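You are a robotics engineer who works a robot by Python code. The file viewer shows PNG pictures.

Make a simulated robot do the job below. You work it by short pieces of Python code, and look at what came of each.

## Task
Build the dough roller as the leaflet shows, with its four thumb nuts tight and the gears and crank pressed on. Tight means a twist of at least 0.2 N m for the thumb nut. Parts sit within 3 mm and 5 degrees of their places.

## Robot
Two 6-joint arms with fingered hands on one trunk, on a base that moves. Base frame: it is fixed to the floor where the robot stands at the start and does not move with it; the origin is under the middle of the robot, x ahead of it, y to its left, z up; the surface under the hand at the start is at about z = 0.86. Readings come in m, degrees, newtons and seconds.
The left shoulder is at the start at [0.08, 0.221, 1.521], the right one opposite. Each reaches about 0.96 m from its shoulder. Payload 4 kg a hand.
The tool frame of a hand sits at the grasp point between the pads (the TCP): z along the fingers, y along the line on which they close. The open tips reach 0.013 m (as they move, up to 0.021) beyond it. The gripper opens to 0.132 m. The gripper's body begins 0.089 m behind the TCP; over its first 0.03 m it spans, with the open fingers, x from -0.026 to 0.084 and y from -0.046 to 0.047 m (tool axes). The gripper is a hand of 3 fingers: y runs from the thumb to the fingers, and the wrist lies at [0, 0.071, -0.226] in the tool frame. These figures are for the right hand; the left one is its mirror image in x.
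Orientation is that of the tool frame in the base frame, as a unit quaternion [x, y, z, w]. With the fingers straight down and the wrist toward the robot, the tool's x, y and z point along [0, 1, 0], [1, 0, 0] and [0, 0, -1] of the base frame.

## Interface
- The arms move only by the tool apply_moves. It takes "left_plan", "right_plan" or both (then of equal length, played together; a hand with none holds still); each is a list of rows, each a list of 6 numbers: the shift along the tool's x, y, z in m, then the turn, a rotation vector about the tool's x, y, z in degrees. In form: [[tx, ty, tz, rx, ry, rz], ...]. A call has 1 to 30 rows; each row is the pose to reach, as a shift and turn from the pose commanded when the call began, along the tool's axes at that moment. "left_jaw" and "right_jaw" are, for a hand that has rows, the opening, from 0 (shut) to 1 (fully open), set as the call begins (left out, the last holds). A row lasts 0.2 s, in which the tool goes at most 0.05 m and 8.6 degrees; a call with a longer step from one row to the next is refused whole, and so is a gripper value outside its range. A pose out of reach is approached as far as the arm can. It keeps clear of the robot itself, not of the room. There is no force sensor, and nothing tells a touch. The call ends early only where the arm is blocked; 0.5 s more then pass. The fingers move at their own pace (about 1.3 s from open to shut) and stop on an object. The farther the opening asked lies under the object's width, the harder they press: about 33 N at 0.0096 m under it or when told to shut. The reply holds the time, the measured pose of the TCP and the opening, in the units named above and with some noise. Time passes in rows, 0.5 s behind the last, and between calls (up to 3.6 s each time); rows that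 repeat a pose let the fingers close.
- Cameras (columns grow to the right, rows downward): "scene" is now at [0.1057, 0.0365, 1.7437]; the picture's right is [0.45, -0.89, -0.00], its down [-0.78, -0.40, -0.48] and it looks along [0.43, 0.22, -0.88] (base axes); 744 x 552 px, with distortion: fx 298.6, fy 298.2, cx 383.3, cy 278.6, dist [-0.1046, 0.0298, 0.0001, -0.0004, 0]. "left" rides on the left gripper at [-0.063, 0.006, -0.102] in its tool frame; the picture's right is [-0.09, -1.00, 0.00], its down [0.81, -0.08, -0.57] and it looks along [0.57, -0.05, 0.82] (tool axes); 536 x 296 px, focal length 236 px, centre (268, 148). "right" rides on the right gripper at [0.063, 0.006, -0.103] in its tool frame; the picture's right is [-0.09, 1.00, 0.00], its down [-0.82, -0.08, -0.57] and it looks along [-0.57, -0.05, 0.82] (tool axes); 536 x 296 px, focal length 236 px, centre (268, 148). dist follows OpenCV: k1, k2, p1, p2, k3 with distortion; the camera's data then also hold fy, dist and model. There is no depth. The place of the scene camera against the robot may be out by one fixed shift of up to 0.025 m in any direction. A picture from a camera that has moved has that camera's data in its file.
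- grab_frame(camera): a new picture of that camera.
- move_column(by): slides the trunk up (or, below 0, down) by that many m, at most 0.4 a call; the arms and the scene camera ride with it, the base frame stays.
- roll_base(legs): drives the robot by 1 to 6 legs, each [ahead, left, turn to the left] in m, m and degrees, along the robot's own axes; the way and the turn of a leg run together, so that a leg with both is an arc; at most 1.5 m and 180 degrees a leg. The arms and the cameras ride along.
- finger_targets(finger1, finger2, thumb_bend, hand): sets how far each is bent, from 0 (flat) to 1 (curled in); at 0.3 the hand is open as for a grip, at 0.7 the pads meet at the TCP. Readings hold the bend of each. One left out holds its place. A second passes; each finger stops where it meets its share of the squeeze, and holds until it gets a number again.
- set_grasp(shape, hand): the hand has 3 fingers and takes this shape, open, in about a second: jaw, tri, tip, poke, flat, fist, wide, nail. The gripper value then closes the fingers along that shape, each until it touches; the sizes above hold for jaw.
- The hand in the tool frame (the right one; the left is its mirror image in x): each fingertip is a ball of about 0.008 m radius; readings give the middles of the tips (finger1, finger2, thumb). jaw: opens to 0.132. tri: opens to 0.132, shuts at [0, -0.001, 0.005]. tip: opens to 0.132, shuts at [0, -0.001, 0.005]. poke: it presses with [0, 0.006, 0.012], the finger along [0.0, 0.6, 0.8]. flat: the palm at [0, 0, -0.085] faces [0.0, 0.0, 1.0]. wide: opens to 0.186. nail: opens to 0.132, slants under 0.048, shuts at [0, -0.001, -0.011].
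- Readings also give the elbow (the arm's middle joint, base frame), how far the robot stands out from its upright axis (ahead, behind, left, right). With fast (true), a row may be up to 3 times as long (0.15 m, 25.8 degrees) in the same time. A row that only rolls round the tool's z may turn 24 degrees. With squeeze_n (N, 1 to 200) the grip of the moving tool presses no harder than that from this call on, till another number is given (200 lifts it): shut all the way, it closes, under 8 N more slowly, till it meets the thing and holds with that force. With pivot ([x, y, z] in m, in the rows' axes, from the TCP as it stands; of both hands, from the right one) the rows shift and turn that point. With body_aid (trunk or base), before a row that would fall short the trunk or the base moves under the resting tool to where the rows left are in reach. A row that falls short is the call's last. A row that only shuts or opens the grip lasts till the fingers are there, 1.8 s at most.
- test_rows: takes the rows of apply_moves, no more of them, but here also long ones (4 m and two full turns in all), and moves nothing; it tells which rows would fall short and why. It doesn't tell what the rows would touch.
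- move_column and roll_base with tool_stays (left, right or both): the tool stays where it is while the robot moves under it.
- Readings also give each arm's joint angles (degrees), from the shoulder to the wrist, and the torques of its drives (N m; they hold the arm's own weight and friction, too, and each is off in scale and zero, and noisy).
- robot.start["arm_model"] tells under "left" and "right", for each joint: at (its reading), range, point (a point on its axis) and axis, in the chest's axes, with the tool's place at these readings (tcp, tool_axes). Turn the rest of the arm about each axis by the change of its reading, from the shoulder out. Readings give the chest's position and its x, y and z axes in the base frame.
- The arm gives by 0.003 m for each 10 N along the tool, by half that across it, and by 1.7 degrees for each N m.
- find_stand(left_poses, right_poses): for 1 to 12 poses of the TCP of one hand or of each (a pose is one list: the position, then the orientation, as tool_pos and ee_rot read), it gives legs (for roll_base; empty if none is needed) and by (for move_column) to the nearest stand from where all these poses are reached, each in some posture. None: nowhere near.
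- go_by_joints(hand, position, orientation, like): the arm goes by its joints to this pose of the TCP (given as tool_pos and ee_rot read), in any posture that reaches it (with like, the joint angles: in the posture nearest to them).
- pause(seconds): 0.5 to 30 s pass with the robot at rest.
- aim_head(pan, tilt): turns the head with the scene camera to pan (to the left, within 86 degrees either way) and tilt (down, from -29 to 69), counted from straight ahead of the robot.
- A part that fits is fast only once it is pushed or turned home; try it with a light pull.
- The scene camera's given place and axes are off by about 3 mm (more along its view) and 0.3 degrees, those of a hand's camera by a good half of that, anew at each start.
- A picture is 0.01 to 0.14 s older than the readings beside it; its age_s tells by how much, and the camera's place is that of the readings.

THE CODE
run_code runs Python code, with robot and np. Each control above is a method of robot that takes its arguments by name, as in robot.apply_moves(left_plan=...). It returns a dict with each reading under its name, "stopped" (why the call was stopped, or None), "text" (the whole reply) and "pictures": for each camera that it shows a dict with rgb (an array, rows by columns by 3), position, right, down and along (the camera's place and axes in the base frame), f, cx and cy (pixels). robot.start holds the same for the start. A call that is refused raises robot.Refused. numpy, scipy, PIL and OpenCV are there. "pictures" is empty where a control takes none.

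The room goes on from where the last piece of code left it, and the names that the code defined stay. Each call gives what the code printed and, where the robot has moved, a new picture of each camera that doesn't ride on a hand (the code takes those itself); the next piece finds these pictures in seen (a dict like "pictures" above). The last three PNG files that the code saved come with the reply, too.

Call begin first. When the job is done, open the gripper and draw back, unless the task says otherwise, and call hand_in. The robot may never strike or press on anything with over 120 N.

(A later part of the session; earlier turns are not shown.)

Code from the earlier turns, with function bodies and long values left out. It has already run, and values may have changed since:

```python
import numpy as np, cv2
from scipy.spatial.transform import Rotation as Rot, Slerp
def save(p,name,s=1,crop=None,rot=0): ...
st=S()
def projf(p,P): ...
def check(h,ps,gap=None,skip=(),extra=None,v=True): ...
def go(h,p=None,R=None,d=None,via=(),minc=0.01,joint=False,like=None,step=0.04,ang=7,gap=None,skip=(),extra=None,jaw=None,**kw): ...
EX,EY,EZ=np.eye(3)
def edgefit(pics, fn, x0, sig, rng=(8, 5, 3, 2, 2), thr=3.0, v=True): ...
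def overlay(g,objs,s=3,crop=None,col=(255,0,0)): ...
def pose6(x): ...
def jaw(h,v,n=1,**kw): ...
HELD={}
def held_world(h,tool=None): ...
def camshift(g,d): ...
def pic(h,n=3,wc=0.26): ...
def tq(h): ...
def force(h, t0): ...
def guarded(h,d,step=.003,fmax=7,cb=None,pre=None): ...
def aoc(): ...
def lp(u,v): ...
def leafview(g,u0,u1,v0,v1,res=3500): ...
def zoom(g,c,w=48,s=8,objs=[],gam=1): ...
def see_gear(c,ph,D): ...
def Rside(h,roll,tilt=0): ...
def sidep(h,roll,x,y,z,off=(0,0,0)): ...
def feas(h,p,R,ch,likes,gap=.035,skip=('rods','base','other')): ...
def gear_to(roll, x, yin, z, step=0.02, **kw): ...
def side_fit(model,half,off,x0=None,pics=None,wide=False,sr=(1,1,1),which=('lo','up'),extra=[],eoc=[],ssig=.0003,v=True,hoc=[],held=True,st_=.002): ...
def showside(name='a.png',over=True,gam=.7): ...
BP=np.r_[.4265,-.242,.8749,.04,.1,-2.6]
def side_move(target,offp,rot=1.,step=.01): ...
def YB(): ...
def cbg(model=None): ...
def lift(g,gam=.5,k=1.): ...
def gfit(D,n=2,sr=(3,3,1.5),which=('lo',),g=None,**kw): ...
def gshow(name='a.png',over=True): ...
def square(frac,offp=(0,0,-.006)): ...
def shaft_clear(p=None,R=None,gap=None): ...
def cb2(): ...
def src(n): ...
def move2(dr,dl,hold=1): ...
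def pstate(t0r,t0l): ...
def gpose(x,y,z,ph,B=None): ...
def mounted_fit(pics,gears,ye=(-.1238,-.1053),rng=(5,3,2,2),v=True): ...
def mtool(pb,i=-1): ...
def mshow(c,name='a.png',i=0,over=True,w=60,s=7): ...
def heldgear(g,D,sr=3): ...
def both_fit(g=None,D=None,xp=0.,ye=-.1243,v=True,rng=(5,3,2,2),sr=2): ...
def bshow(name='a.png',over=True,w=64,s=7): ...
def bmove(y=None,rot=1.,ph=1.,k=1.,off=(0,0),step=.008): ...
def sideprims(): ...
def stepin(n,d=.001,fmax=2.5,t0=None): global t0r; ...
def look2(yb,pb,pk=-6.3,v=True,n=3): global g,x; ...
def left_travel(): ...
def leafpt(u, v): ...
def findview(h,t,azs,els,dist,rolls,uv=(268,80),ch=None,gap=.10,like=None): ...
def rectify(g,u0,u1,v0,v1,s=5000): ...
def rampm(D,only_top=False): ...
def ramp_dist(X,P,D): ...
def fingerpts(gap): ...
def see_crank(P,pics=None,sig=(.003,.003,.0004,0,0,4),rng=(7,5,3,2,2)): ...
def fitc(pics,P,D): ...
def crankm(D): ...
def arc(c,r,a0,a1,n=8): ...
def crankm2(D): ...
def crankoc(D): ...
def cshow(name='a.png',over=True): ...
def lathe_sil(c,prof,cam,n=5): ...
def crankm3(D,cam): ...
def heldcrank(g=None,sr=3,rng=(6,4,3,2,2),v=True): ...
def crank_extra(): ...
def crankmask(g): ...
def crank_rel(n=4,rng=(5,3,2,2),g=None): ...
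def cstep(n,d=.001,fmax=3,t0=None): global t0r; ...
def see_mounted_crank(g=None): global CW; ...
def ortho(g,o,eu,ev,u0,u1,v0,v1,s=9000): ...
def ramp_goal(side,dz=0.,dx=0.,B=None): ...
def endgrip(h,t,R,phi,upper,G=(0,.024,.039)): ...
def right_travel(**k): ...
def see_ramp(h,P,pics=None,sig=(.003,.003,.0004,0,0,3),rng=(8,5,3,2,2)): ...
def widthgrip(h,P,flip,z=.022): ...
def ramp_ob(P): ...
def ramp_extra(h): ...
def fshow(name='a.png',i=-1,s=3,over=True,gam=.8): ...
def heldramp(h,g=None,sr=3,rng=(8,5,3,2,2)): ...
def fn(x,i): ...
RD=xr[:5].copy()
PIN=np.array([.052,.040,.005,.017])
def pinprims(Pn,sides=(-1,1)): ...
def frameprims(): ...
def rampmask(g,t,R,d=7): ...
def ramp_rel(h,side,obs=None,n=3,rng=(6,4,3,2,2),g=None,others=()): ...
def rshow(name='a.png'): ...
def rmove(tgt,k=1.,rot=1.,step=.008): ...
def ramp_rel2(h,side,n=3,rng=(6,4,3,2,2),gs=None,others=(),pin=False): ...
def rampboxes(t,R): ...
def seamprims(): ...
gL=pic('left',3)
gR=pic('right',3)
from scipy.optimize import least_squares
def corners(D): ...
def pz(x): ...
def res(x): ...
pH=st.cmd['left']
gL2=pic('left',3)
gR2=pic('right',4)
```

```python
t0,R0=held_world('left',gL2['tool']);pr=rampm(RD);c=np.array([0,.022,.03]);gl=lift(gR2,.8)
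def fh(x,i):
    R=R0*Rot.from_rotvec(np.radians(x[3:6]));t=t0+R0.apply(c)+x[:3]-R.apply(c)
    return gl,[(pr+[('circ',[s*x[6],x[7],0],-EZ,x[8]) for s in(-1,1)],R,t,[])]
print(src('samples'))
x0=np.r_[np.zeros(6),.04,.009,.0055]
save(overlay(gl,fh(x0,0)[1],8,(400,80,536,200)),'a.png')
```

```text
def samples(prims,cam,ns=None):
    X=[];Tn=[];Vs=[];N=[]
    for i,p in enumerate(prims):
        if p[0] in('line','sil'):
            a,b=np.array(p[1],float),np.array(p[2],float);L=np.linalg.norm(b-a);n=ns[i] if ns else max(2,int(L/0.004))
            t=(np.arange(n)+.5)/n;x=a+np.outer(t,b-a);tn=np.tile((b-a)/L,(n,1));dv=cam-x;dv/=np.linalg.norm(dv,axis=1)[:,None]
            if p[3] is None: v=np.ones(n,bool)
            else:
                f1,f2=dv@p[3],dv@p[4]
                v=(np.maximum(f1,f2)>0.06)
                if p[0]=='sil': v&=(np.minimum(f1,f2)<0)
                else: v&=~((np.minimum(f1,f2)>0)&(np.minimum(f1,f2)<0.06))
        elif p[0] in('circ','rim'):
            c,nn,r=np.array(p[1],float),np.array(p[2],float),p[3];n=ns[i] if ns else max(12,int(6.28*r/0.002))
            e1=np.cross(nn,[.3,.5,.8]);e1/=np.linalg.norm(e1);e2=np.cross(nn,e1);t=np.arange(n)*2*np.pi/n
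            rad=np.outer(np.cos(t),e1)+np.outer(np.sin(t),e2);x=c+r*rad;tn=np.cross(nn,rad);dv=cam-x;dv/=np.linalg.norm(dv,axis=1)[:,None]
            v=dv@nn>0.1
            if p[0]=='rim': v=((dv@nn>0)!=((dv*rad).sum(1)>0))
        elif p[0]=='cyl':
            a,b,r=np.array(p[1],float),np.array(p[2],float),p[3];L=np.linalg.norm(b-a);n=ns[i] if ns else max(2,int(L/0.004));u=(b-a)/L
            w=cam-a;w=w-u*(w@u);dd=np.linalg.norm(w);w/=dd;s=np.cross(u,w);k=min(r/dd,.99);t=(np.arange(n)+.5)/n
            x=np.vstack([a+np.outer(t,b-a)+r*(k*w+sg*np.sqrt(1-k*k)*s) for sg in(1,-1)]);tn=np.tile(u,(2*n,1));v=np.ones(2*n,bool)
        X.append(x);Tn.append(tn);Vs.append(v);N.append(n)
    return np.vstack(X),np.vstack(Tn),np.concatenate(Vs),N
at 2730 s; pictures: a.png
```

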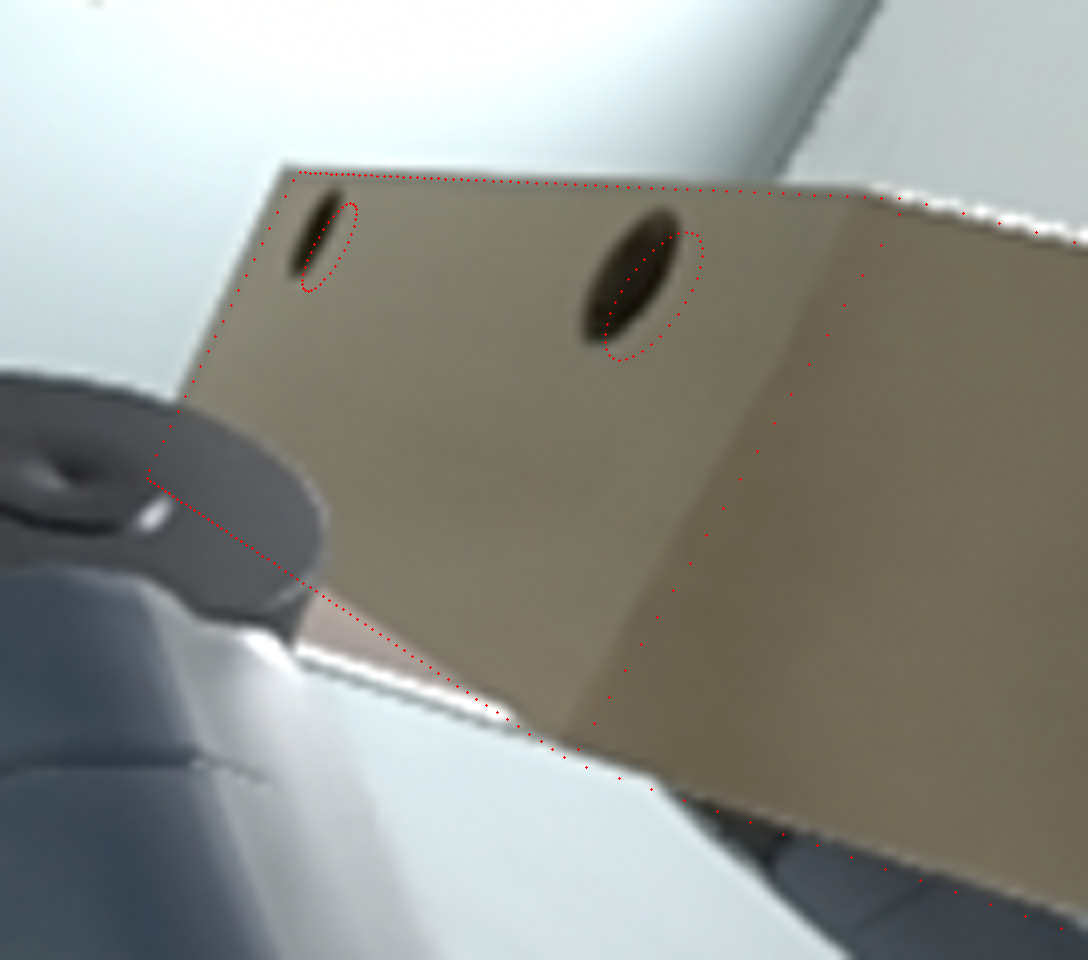

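```python
pts=np.array([[284,163],[856,187],[565,735],[317,235],[631,277]]);pts=(pts+.5)/8-.5+[400,80]
def rs(z):
    x=np.r_[z[:3]*1e-3,z[3:6],z[6:8]*1e-3,.005];o=fh(x,0)[1][0];R,t=o[1],o[2]
    P=np.array([[-RD[0]/2,0,0],[RD[0]/2,0,0],[RD[0]/2,RD[1],0],[-x[6],x[7],0],[x[6],x[7],0]])
    return np.r_[(projf(gl,t+R.apply(P))-pts).ravel()/.4,z[:3]/4,z[3:6]/1,(z[6]-40)/2]
s=least_squares(rs,np.r_[np.zeros(6),40,9]);print(s.x.round(2),s.fun.round(1))
z=s.x;x0=np.r_[z[:3]*1e-3,z[3:6],z[6:8]*1e-3,.0053]
x=edgefit([gl],fh,x0,[.002]*3+[1]*3+[.002,.002,.001],rng=(3,2,2));print((x*1e3).round(2),(st.fit['sd']*1e3).round(2))
save(overlay(gl,fh(x,0)[1],8,(400,80,536,200)),'a.png')
# pins
fp=frameprims()+seamprims()
def fpn(x,i):
    RB,tB=pose6(x[:6]);P=pinprims(x[6:10],(1,))
    return gl,[(fp,RB,tB,aoc()),(P,RB,tB,[])]
gl2=dict(gl)
xp=edgefit([gl],fpn,np.r_[BP+[-.003,0,0,0,0,0],PIN],[.003,.003,.002,.3,.3,1,.003,.0005,.001,0],rng=(4,3,2,2));print((xp[:6]-BP).round(4),(xp[6:]*1e3).round(2),(st.fit['sd']*1e3).round(2))
save(overlay(gl,fpn(xp,0)[1],6,(180,0,480,110)),'b.png')
```

```text
[-1.76  6.76  0.9   2.28 -0.07  0.07 40.67  8.48] [ 0.   0.5  0.7 -0.3 -0.7  0.1  0.  -0.3 -0.1  0.2 -0.4  1.7  0.2  2.3 -0.1  0.1  0.3]
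fit n 70 median px 0.09 inl 0.99
[  -1.45    6.79    0.67 1955.1  -201.57   25.67   40.68    8.16    5.53] [  0.4    1.86   0.65 772.32 245.83 129.92   0.54   0.26   0.2 ]
fit n 256 median px 0.33 inl 0.77
[-0.0021  0.0038 -0.0003 -0.007  -0.366  -0.074 ] [51.87 39.92  4.92 17.  ] [ 0.09  0.29  0.1  76.09 64.58 51.59  0.21  0.48  0.19  0.  ]
at 2730 s; pictures: a.png, b.png
```

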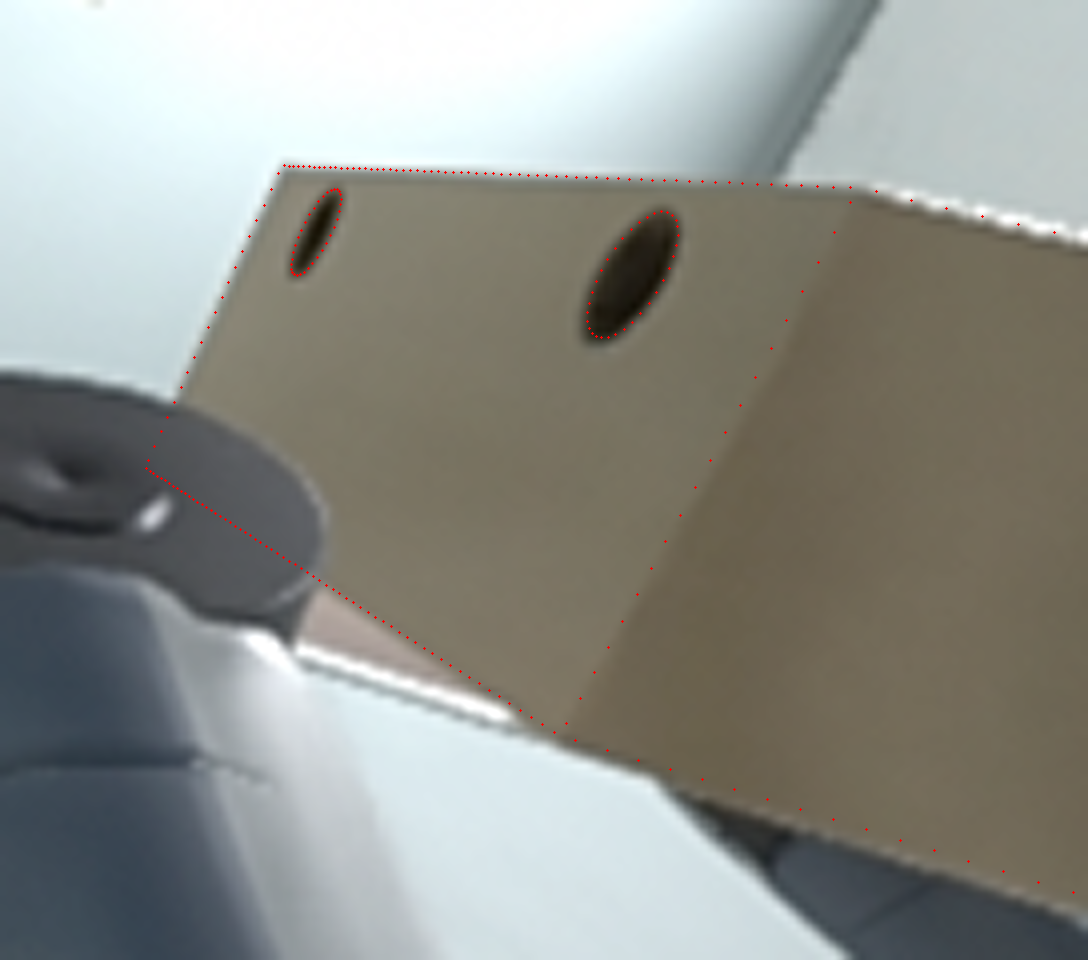

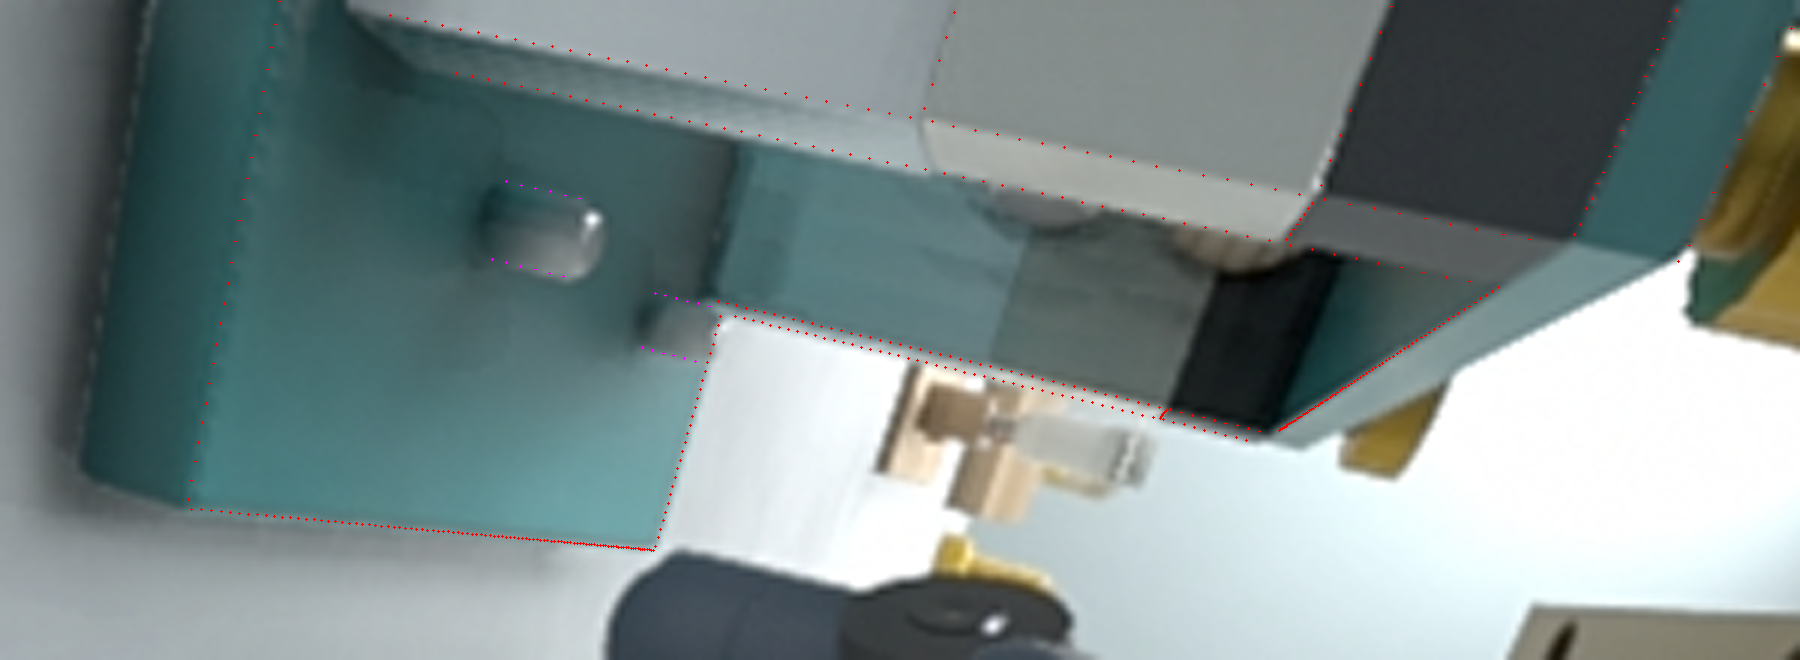

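```python
RX=.044
r=go('left',d=[0,0,-.14],extra=ramp_extra('left'),minc=.005,step=.025)
heldramp('left',rng=(3,2,2))
ramp_rel2('left',1,rng=(4,3,2,2))
rmove([.006,0,.022])
ramp_rel2('left',1,rng=(3,2,2))
fshow('a.png',0);fshow('b.png',1)
```

```text
check left 6 clear (0.009, 'rods', 53, 3) ikerr 0.0 maxstep 8 lim 16 q [-26.  34.   0.  39.  47. -83. 114.]
left pos [ 0.5112 -0.2447  0.9466] err mm [0.6 0.6 0.7] deg [ 0.2 -0.1  0.1] gap 0.1252 q [-25.9, 33.0, 0.0, 42.2, 47.1, -83.7, 115.3]
held ramp shift [ 0.1  0.1 -0.1  0.1 -0.1  0.1] inl 0.97 n 144 gap 0.1252
ramp-goal [16.15  2.89 27.7 ] rot [ 0.66  0.82 -0.99] | dB [-2.2 -3.1 -0.1 -0.2 -0.1  0.8] cam [ 2.7 -3.3  0.3 -0.   0.4  0.7] inl 0.82 slip [-0.1 -0.2 -0.   0.2  0.2 -0.2] 
ramp-goal [ 6.34  0.18 21.94] rot [ 0.28 -1.47  0.05] | dB [-2.1 -3.6 -0.2 -0.2 -0.2  0.9] cam [ 2.3 -2.5  0.9 -0.   0.2  0.6] inl 0.78 slip [-0.   0.   0.5  1.7  0.1 -0. ]
at 2733 s; pictures: scene, a.png, b.png
```

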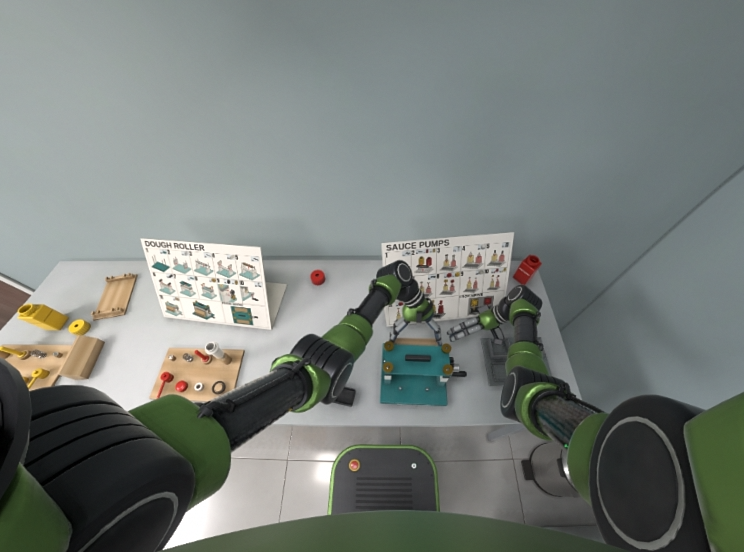

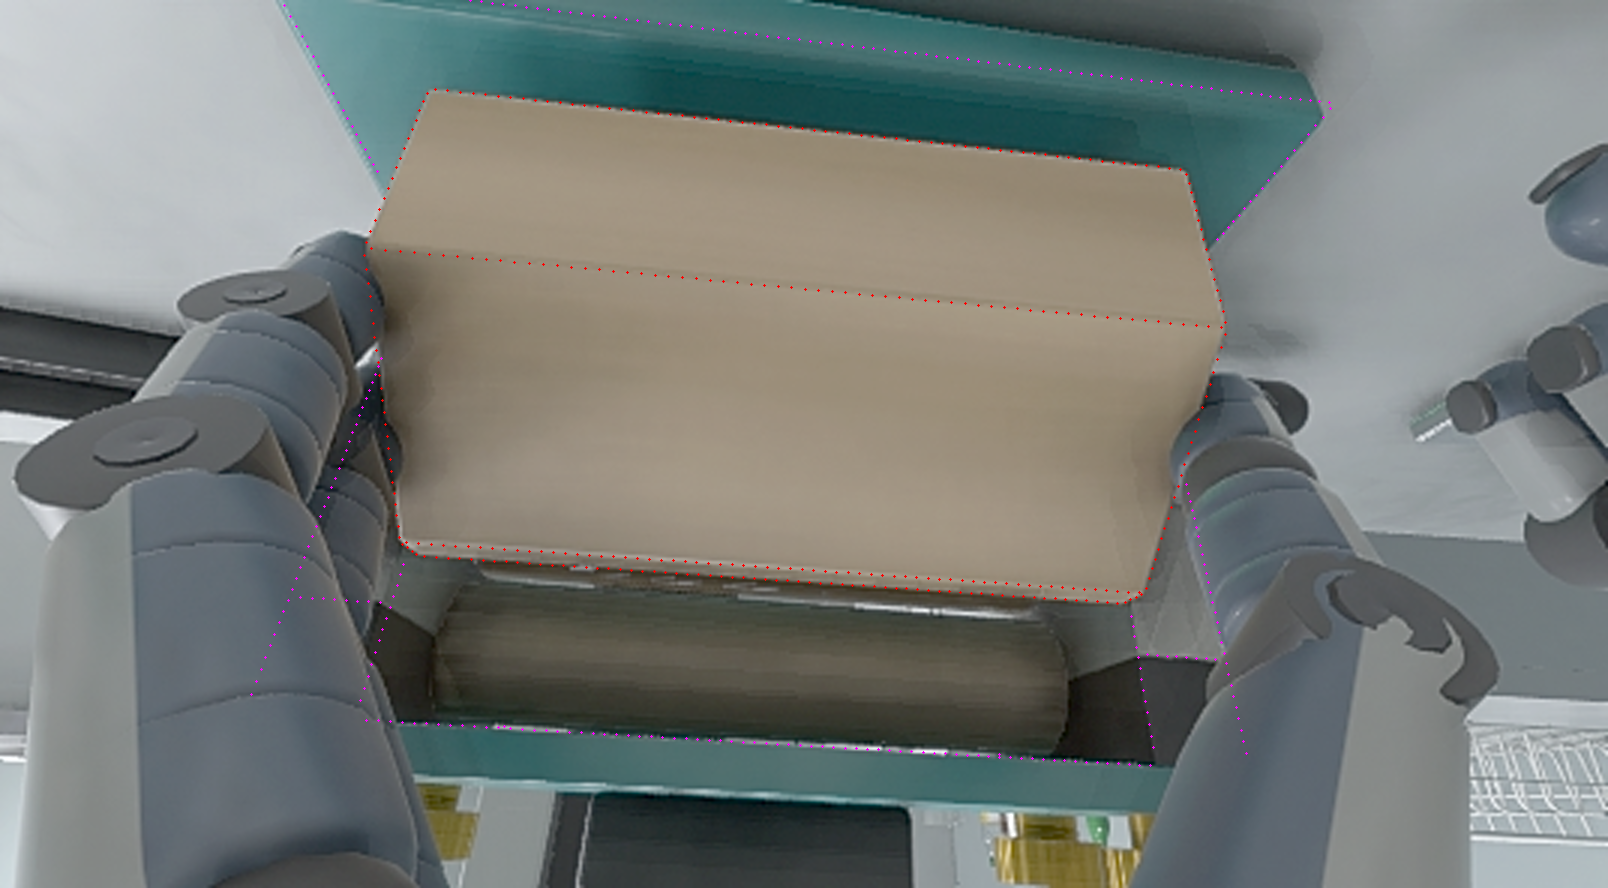

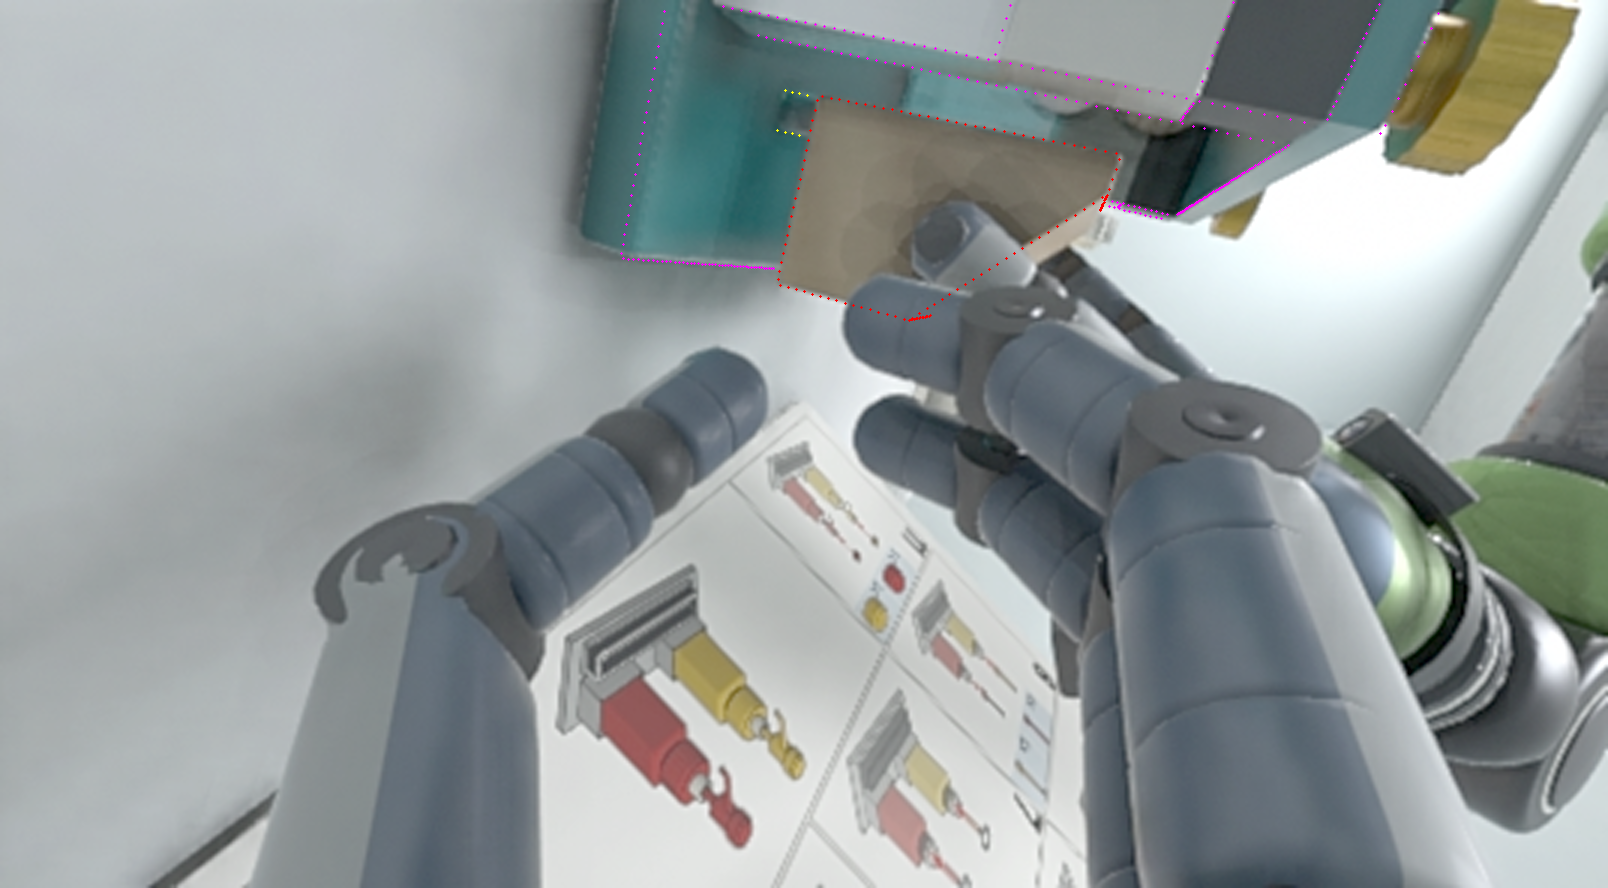

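```python
T0=tq('left')
rmove([.001,0,.020],rot=.8,step=.004)
print(force('left',T0).round(1))
ramp_rel2('left',1,rng=(3,2,2))
fshow('a.png',0);fshow('b.png',1)
```

```text
[ 0.2 -0.8 -0.2]
ramp-goal [ 1.05 -0.36 20.02] rot [ 0.01 -0.21  0.35] | dB [-1.8 -2.9 -0.3 -0.1 -0.3  0.7] cam [ 2.2 -2.1  0.5  0.   0.1  0.6] inl 0.83 slip [ 0.   0.   0.1  0.1 -0.1  0.1]
at 2733 s; pictures: scene, a.png, b.png
```

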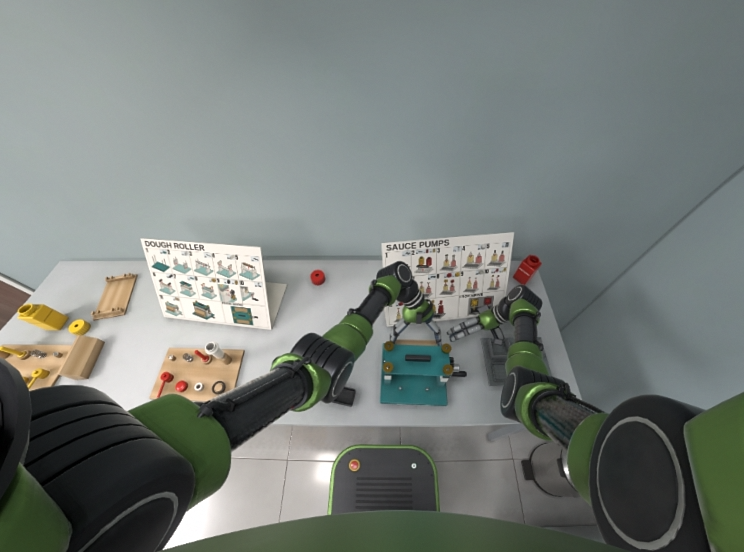

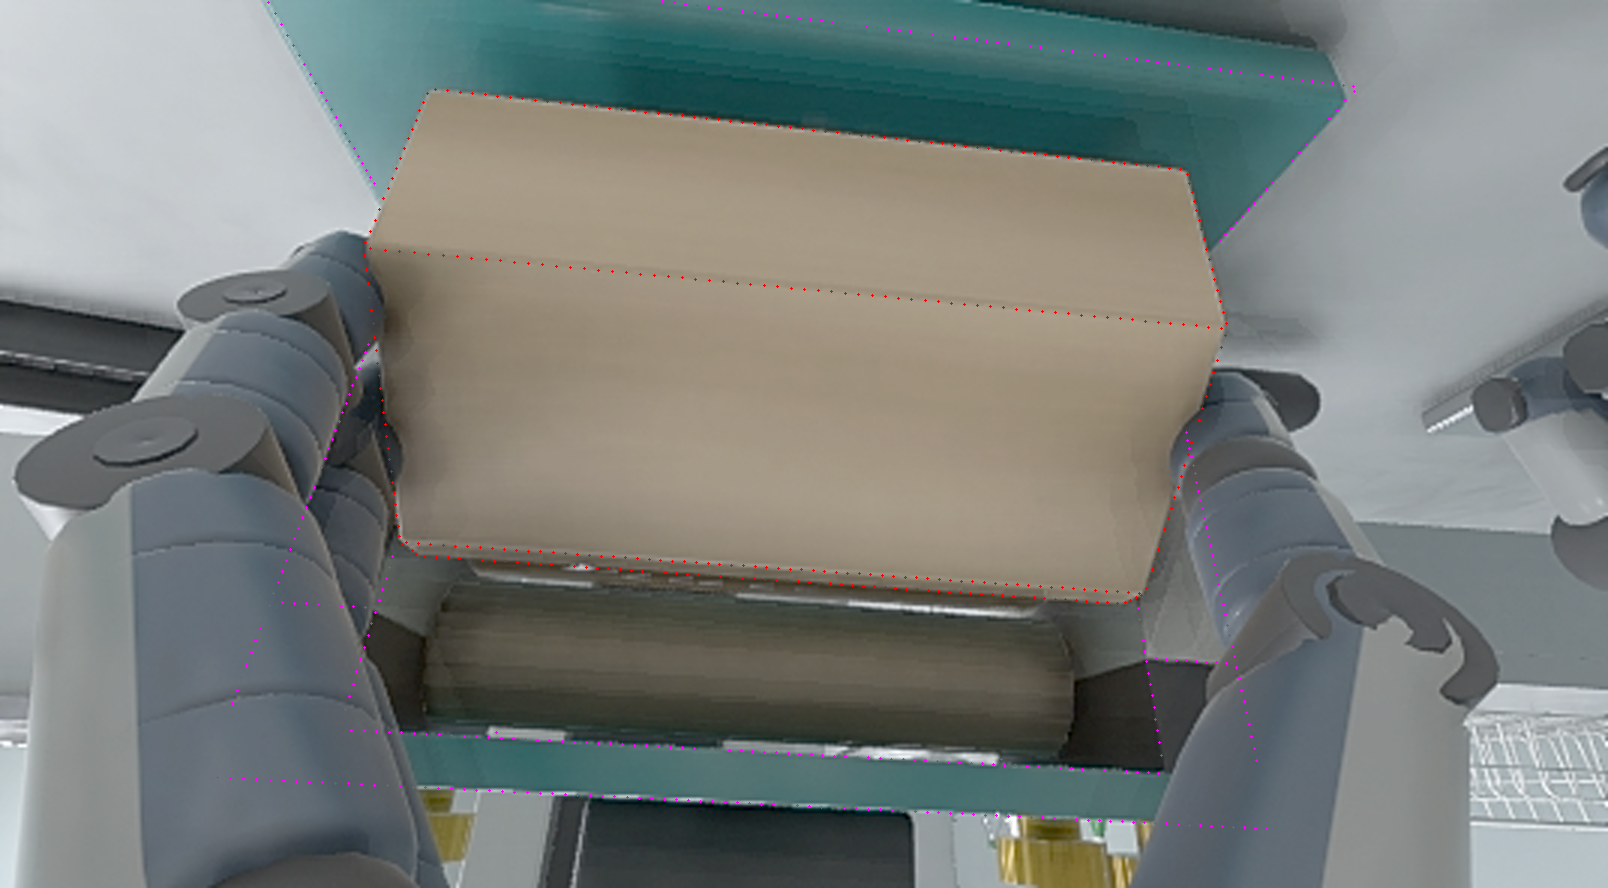

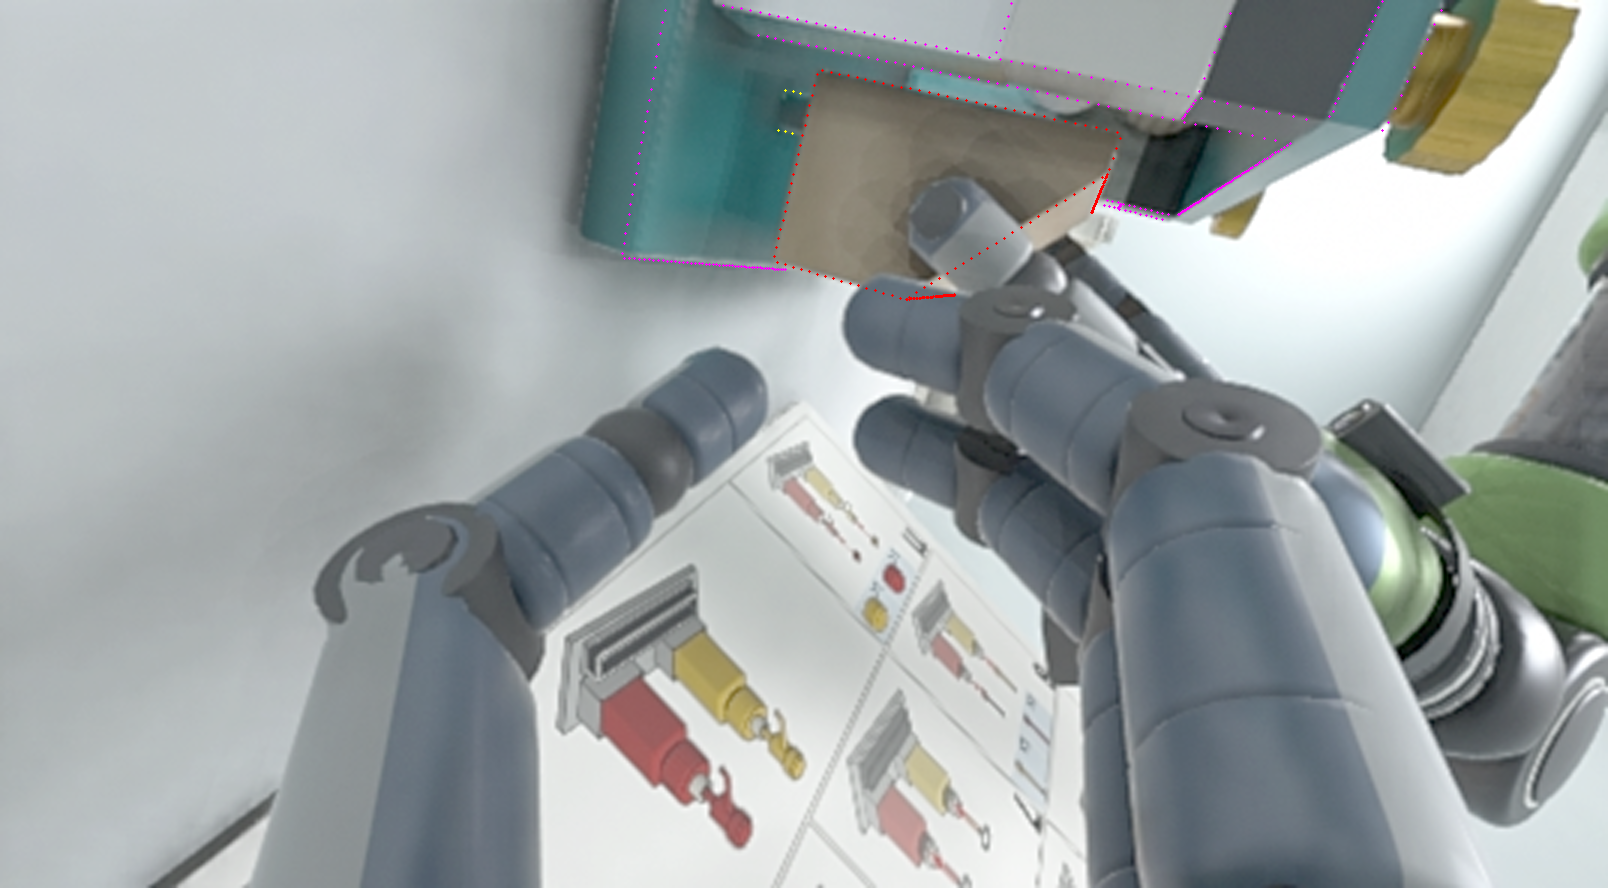

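```python
rmove([0,0,.0185],rot=.7,step=.004)
ramp_rel2('left',1,rng=(3,2,2))
rmove([0,0,.018],k=.7,rot=0,step=.004)
T0=tq('left')
print(guarded('left',[0,0,-.009],step=.0015,fmax=6))
ramp_rel2('left',1,rng=(3,2,2))
fshow('b.png',1)
```

```text
ramp-goal [-0.95 -0.04 17.99] rot [-0.46 -0.04  0.29] | dB [-1.6 -2.2 -0.1 -0.1 -0.4  0.4] cam [ 1.4 -2.1  0.6  0.1  0.   0.3] inl 0.82 slip [-0.   0.1 -0.   0.  -0.2  0.1] 
    1.5 mm  F [-0. -0. -0.] lag -0.9 gap 0.1252 
    3.0 mm  F [ 0.1  0.1 -0.1] lag -0.4 gap 0.1244 
    4.5 mm  F [-0.1 -0.3 -0.2] lag -1.0 gap 0.1244 
    6.0 mm  F [-0.2  0.1 -0.4] lag 0.2 gap 0.1244 
    7.5 mm  F [-0.4  0.  -0.3] lag -0.2 gap 0.1244 
    9.0 mm  F [-0.4 -0.1 -0.5] lag 0.0 gap 0.1244 
(np.float64(0.009), False)
ramp-goal [ 0.6  -0.53  7.48] rot [ 0.2  -0.5  -0.09] | dB [-1.6 -1.9  0.9 -0.3 -0.4  0.5] cam [ 1.4 -3.   2.2 -0.1  0.   0.3] inl 0.80 slip [-0.2 -0.1 -0.9  0.6  0.4 -0.4]
at 2738 s; pictures: scene, b.png
```

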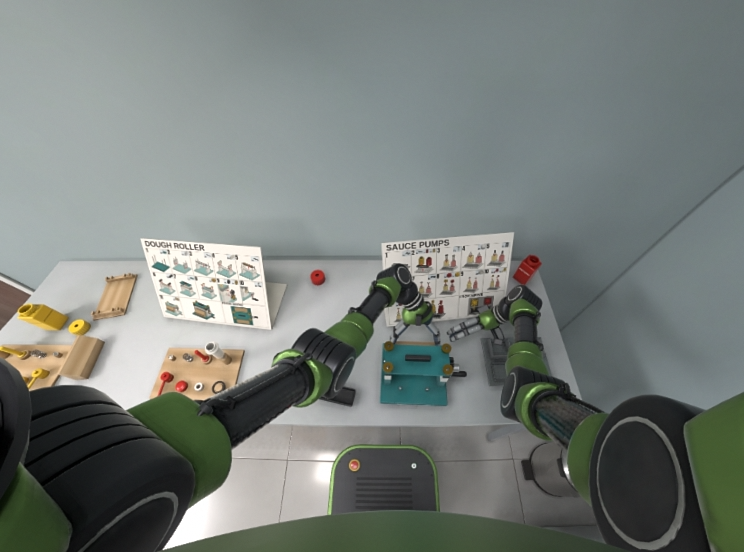

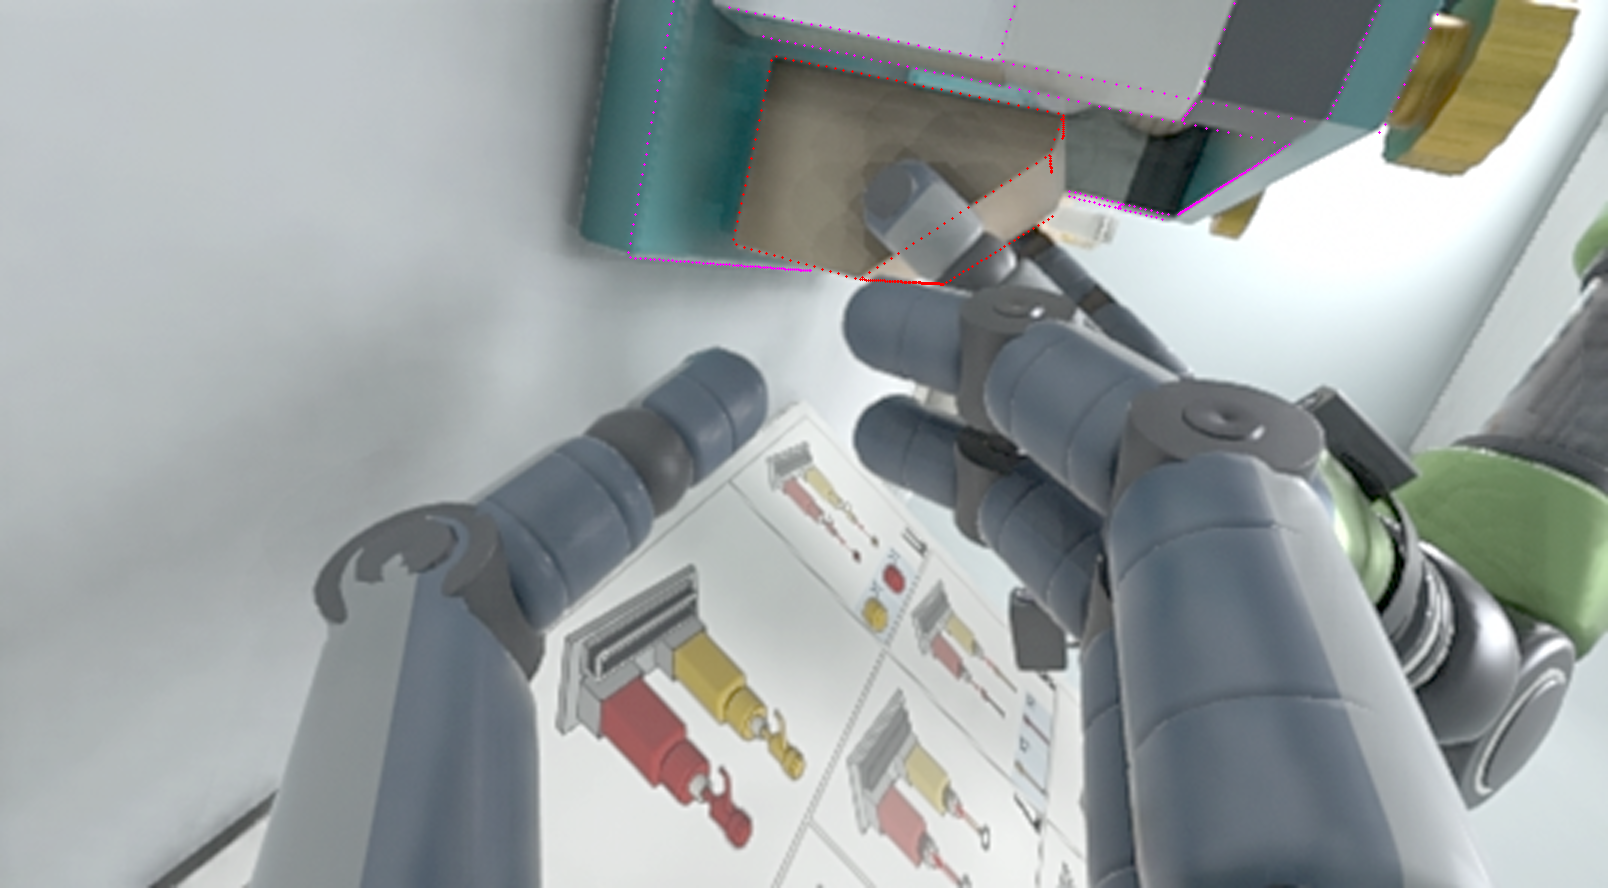

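```python
p,R=st.cmd['left']
print(check('left',[(p+[0,0,-.012],R)],None,('rods',),None))
print(guarded('left',[0,0,-.0135],step=.0015,fmax=7,pre=T0))
ramp_rel2('left',1,rng=(3,2,2))
fshow('a.png',0);fshow('b.png',1)
```

```text
check left 1 clear (0.019, 'base', 0, 0) ikerr 0.0 maxstep 9 lim 30 q [-26.  35.   0.  32.  49. -78. 110.]
(0.019, 2.9212317172544614e-13, np.float64(8.50248237930893), np.float64(30.297517620691067))
    1.5 mm  F [ 0.5  0.2 -0.3] lag -0.7 gap 0.1244 
    3.0 mm  F [0.1 0.7 0. ] lag -0.2 gap 0.1244 
    4.5 mm  F [-0.2  0.   1.3] lag 0.1 gap 0.1244 
    6.0 mm  F [0.9 0.4 2.5] lag 1.4 gap 0.1244 
    7.5 mm  F [0.5 1.6 7.5] lag 2.6 gap 0.1244 
(np.float64(0.007500000000000001), True)
ramp-goal [0.78 0.28 3.08] rot [ 0.35 -0.12 -0.38] | dB [-2.7 -3.   0.1 -0.3 -0.4  0.7] cam [ 0.6 -5.3  2.2 -0.4 -0.3  0.2] inl 0.76 slip [-0.2  0.1  0.5 -0.5 -0.   0.1]
at 2741 s; pictures: scene, a.png, b.png
```

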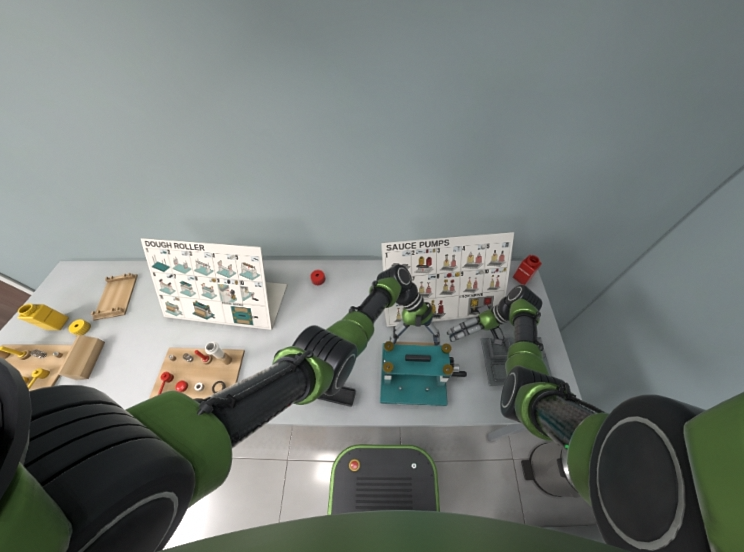

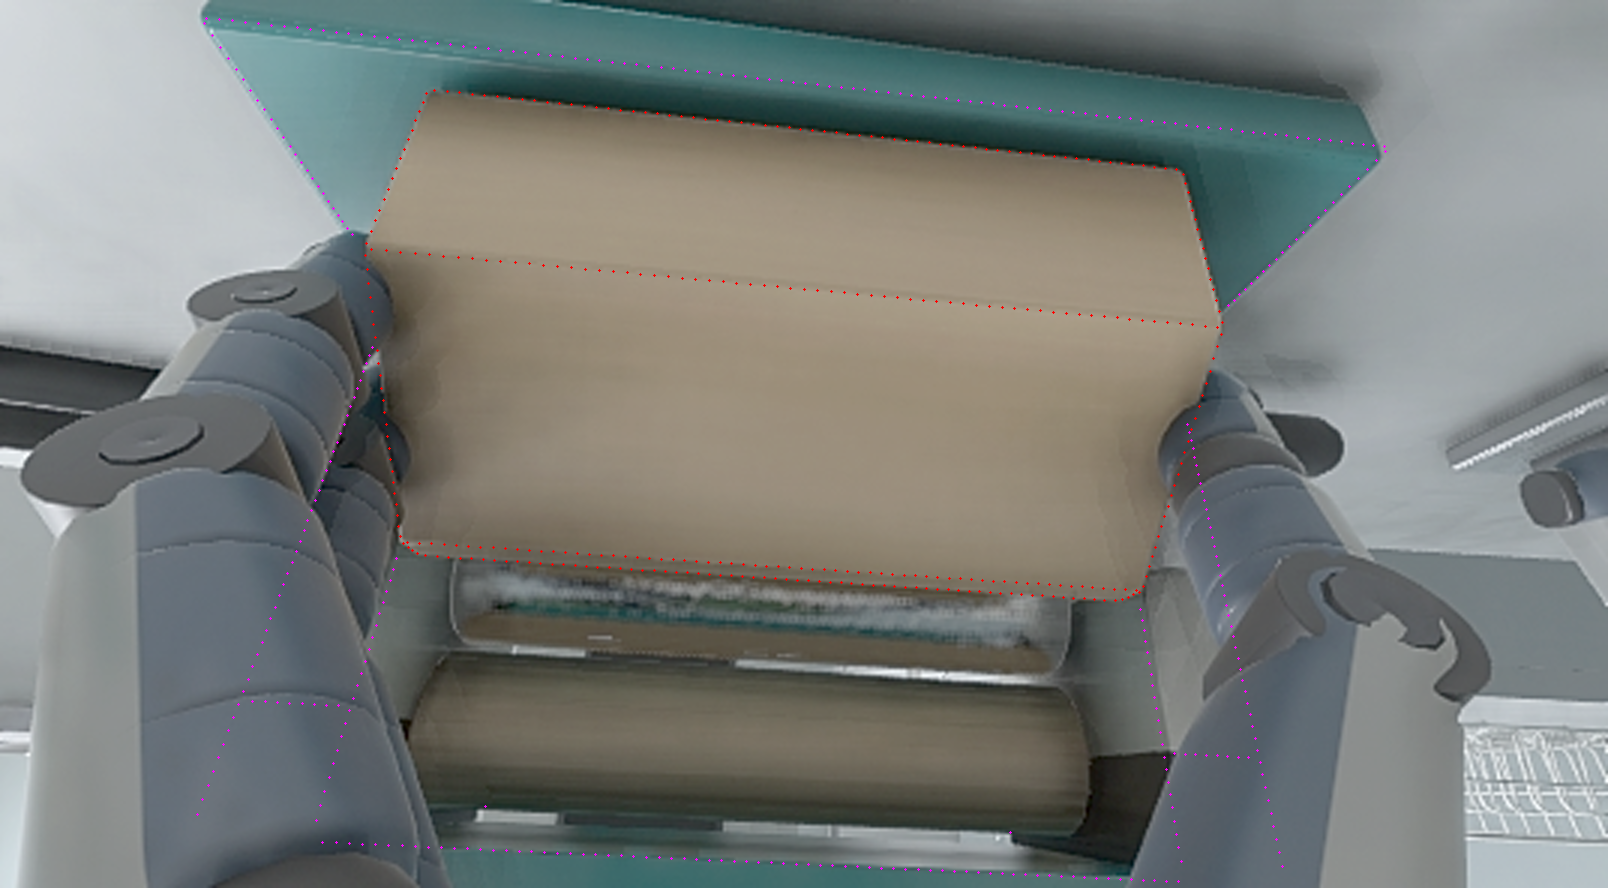

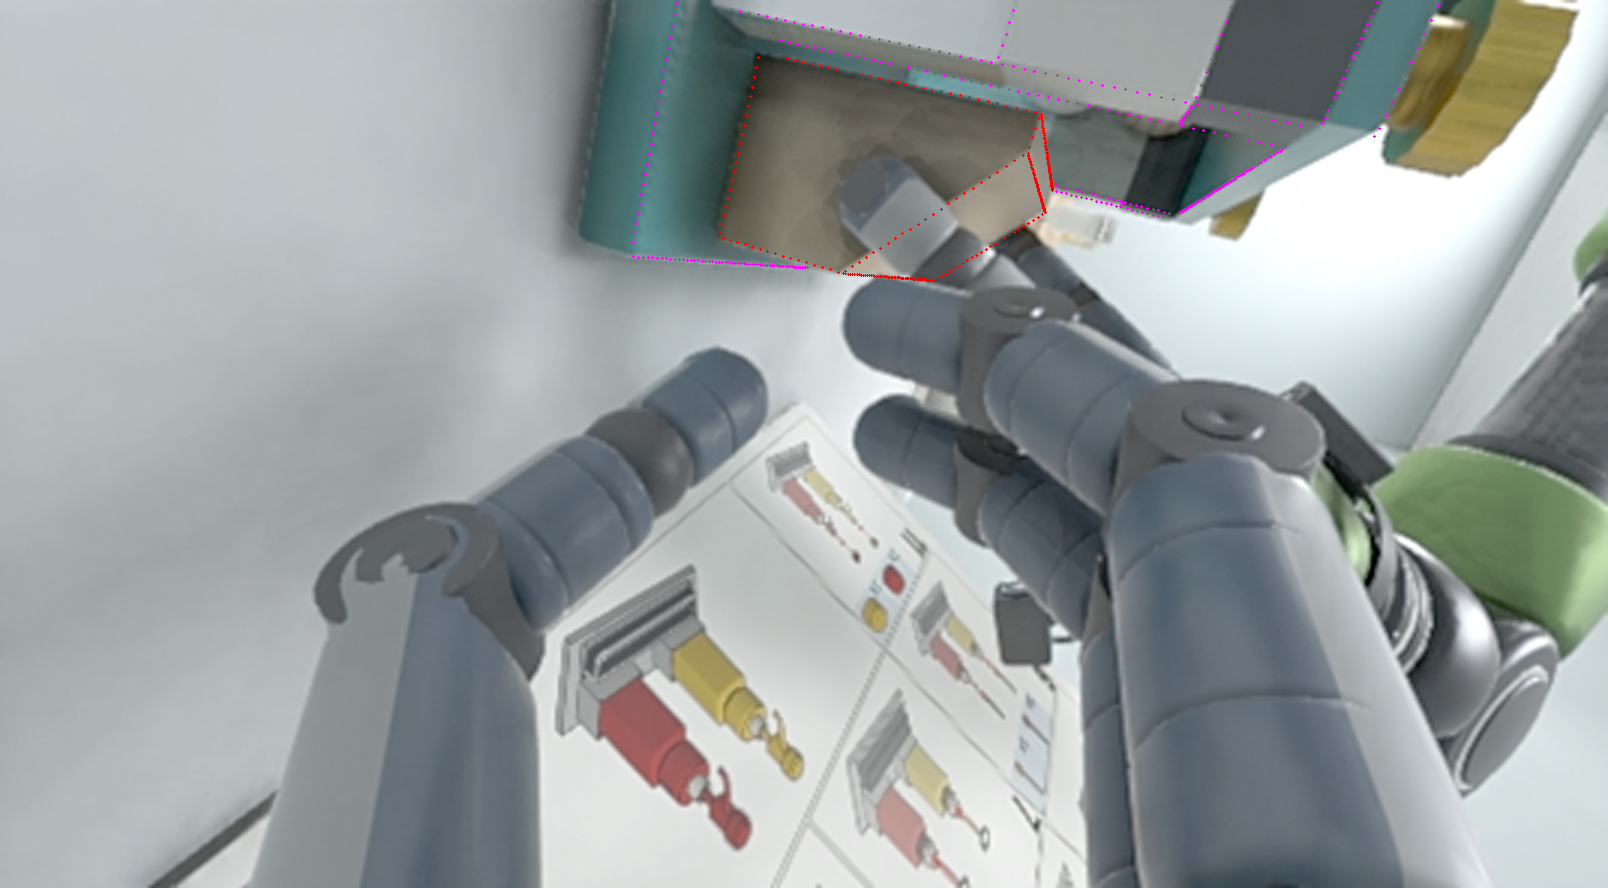

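```python
ob0=st.gs[1]
def rampz(g):
    # fit only the ramp's height in the static observer picture
    x=st.rr['x'];gc=camshift(lift(dict(ob0,rgb=g['rgb']),.7),x[12:18]);t,R=st.rr['t'],st.rr['R'];RB,tB=pose6(x[:6]);Rl=RB.inv()*R
    oc=[(Rl.inv().apply(np.array(b[0])-RB.inv().apply(t-tB)),b[1],Rl.inv()) for b in aoc()]
    z=edgefit([gc],lambda z,i:(gc,[(rampm(RD),R*Rot.from_euler('x',z[2],degrees=True),t+[z[0],0,z[1]],oc)]),np.zeros(3),[.001,.003,1],rng=(4,3,2),v=False)
    return (z*[1e3,1e3,1]).round(2)
print(rampz(pic('right',3)))
jaw('left',.55,3,squeeze_n=25)
print(force('left',T0).round(1),st.r['left_finger_gap'],rampz(pic('right',3)))
print(guarded('left',[0,0,-.006],step=.001,fmax=18,pre=T0,cb=lambda:rampz(pic('right',2))))
save(overlay(lift(pic('left',3),.7),[],3),'a.png')
save(overlay(lift(pic('right',3),.7),[],6,(180,0,480,110)),'b.png')
```

```text
[ 0.04 -0.12  0.1 ]
[0.5 0.9 7.2] 0.1237 [-0.02 -0.07  0.09]
    1.0 mm  F [0.7 1.1 7.7] lag 3.6 gap 0.1237 [-0.02 -0.12  0.04]
    2.0 mm  F [-0.2  2.3 10.3] lag 4.5 gap 0.1237 [ 0.43 -0.21  0.16]
    3.0 mm  F [-1.   1.1 13.2] lag 5.4 gap 0.1236 [ 0.42 -0.26  0.06]
    4.0 mm  F [-1.6  2.9 16. ] lag 6.0 gap 0.1236 [ 0.57 -0.42  0.05]
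    5.0 mm  F [-2.1  3.3 19.5] lag 6.8 gap 0.1236 [ 0.64 -0.53  0.  ]
(np.float64(0.005), True)
at 2744 s; pictures: scene, a.png, b.png
```

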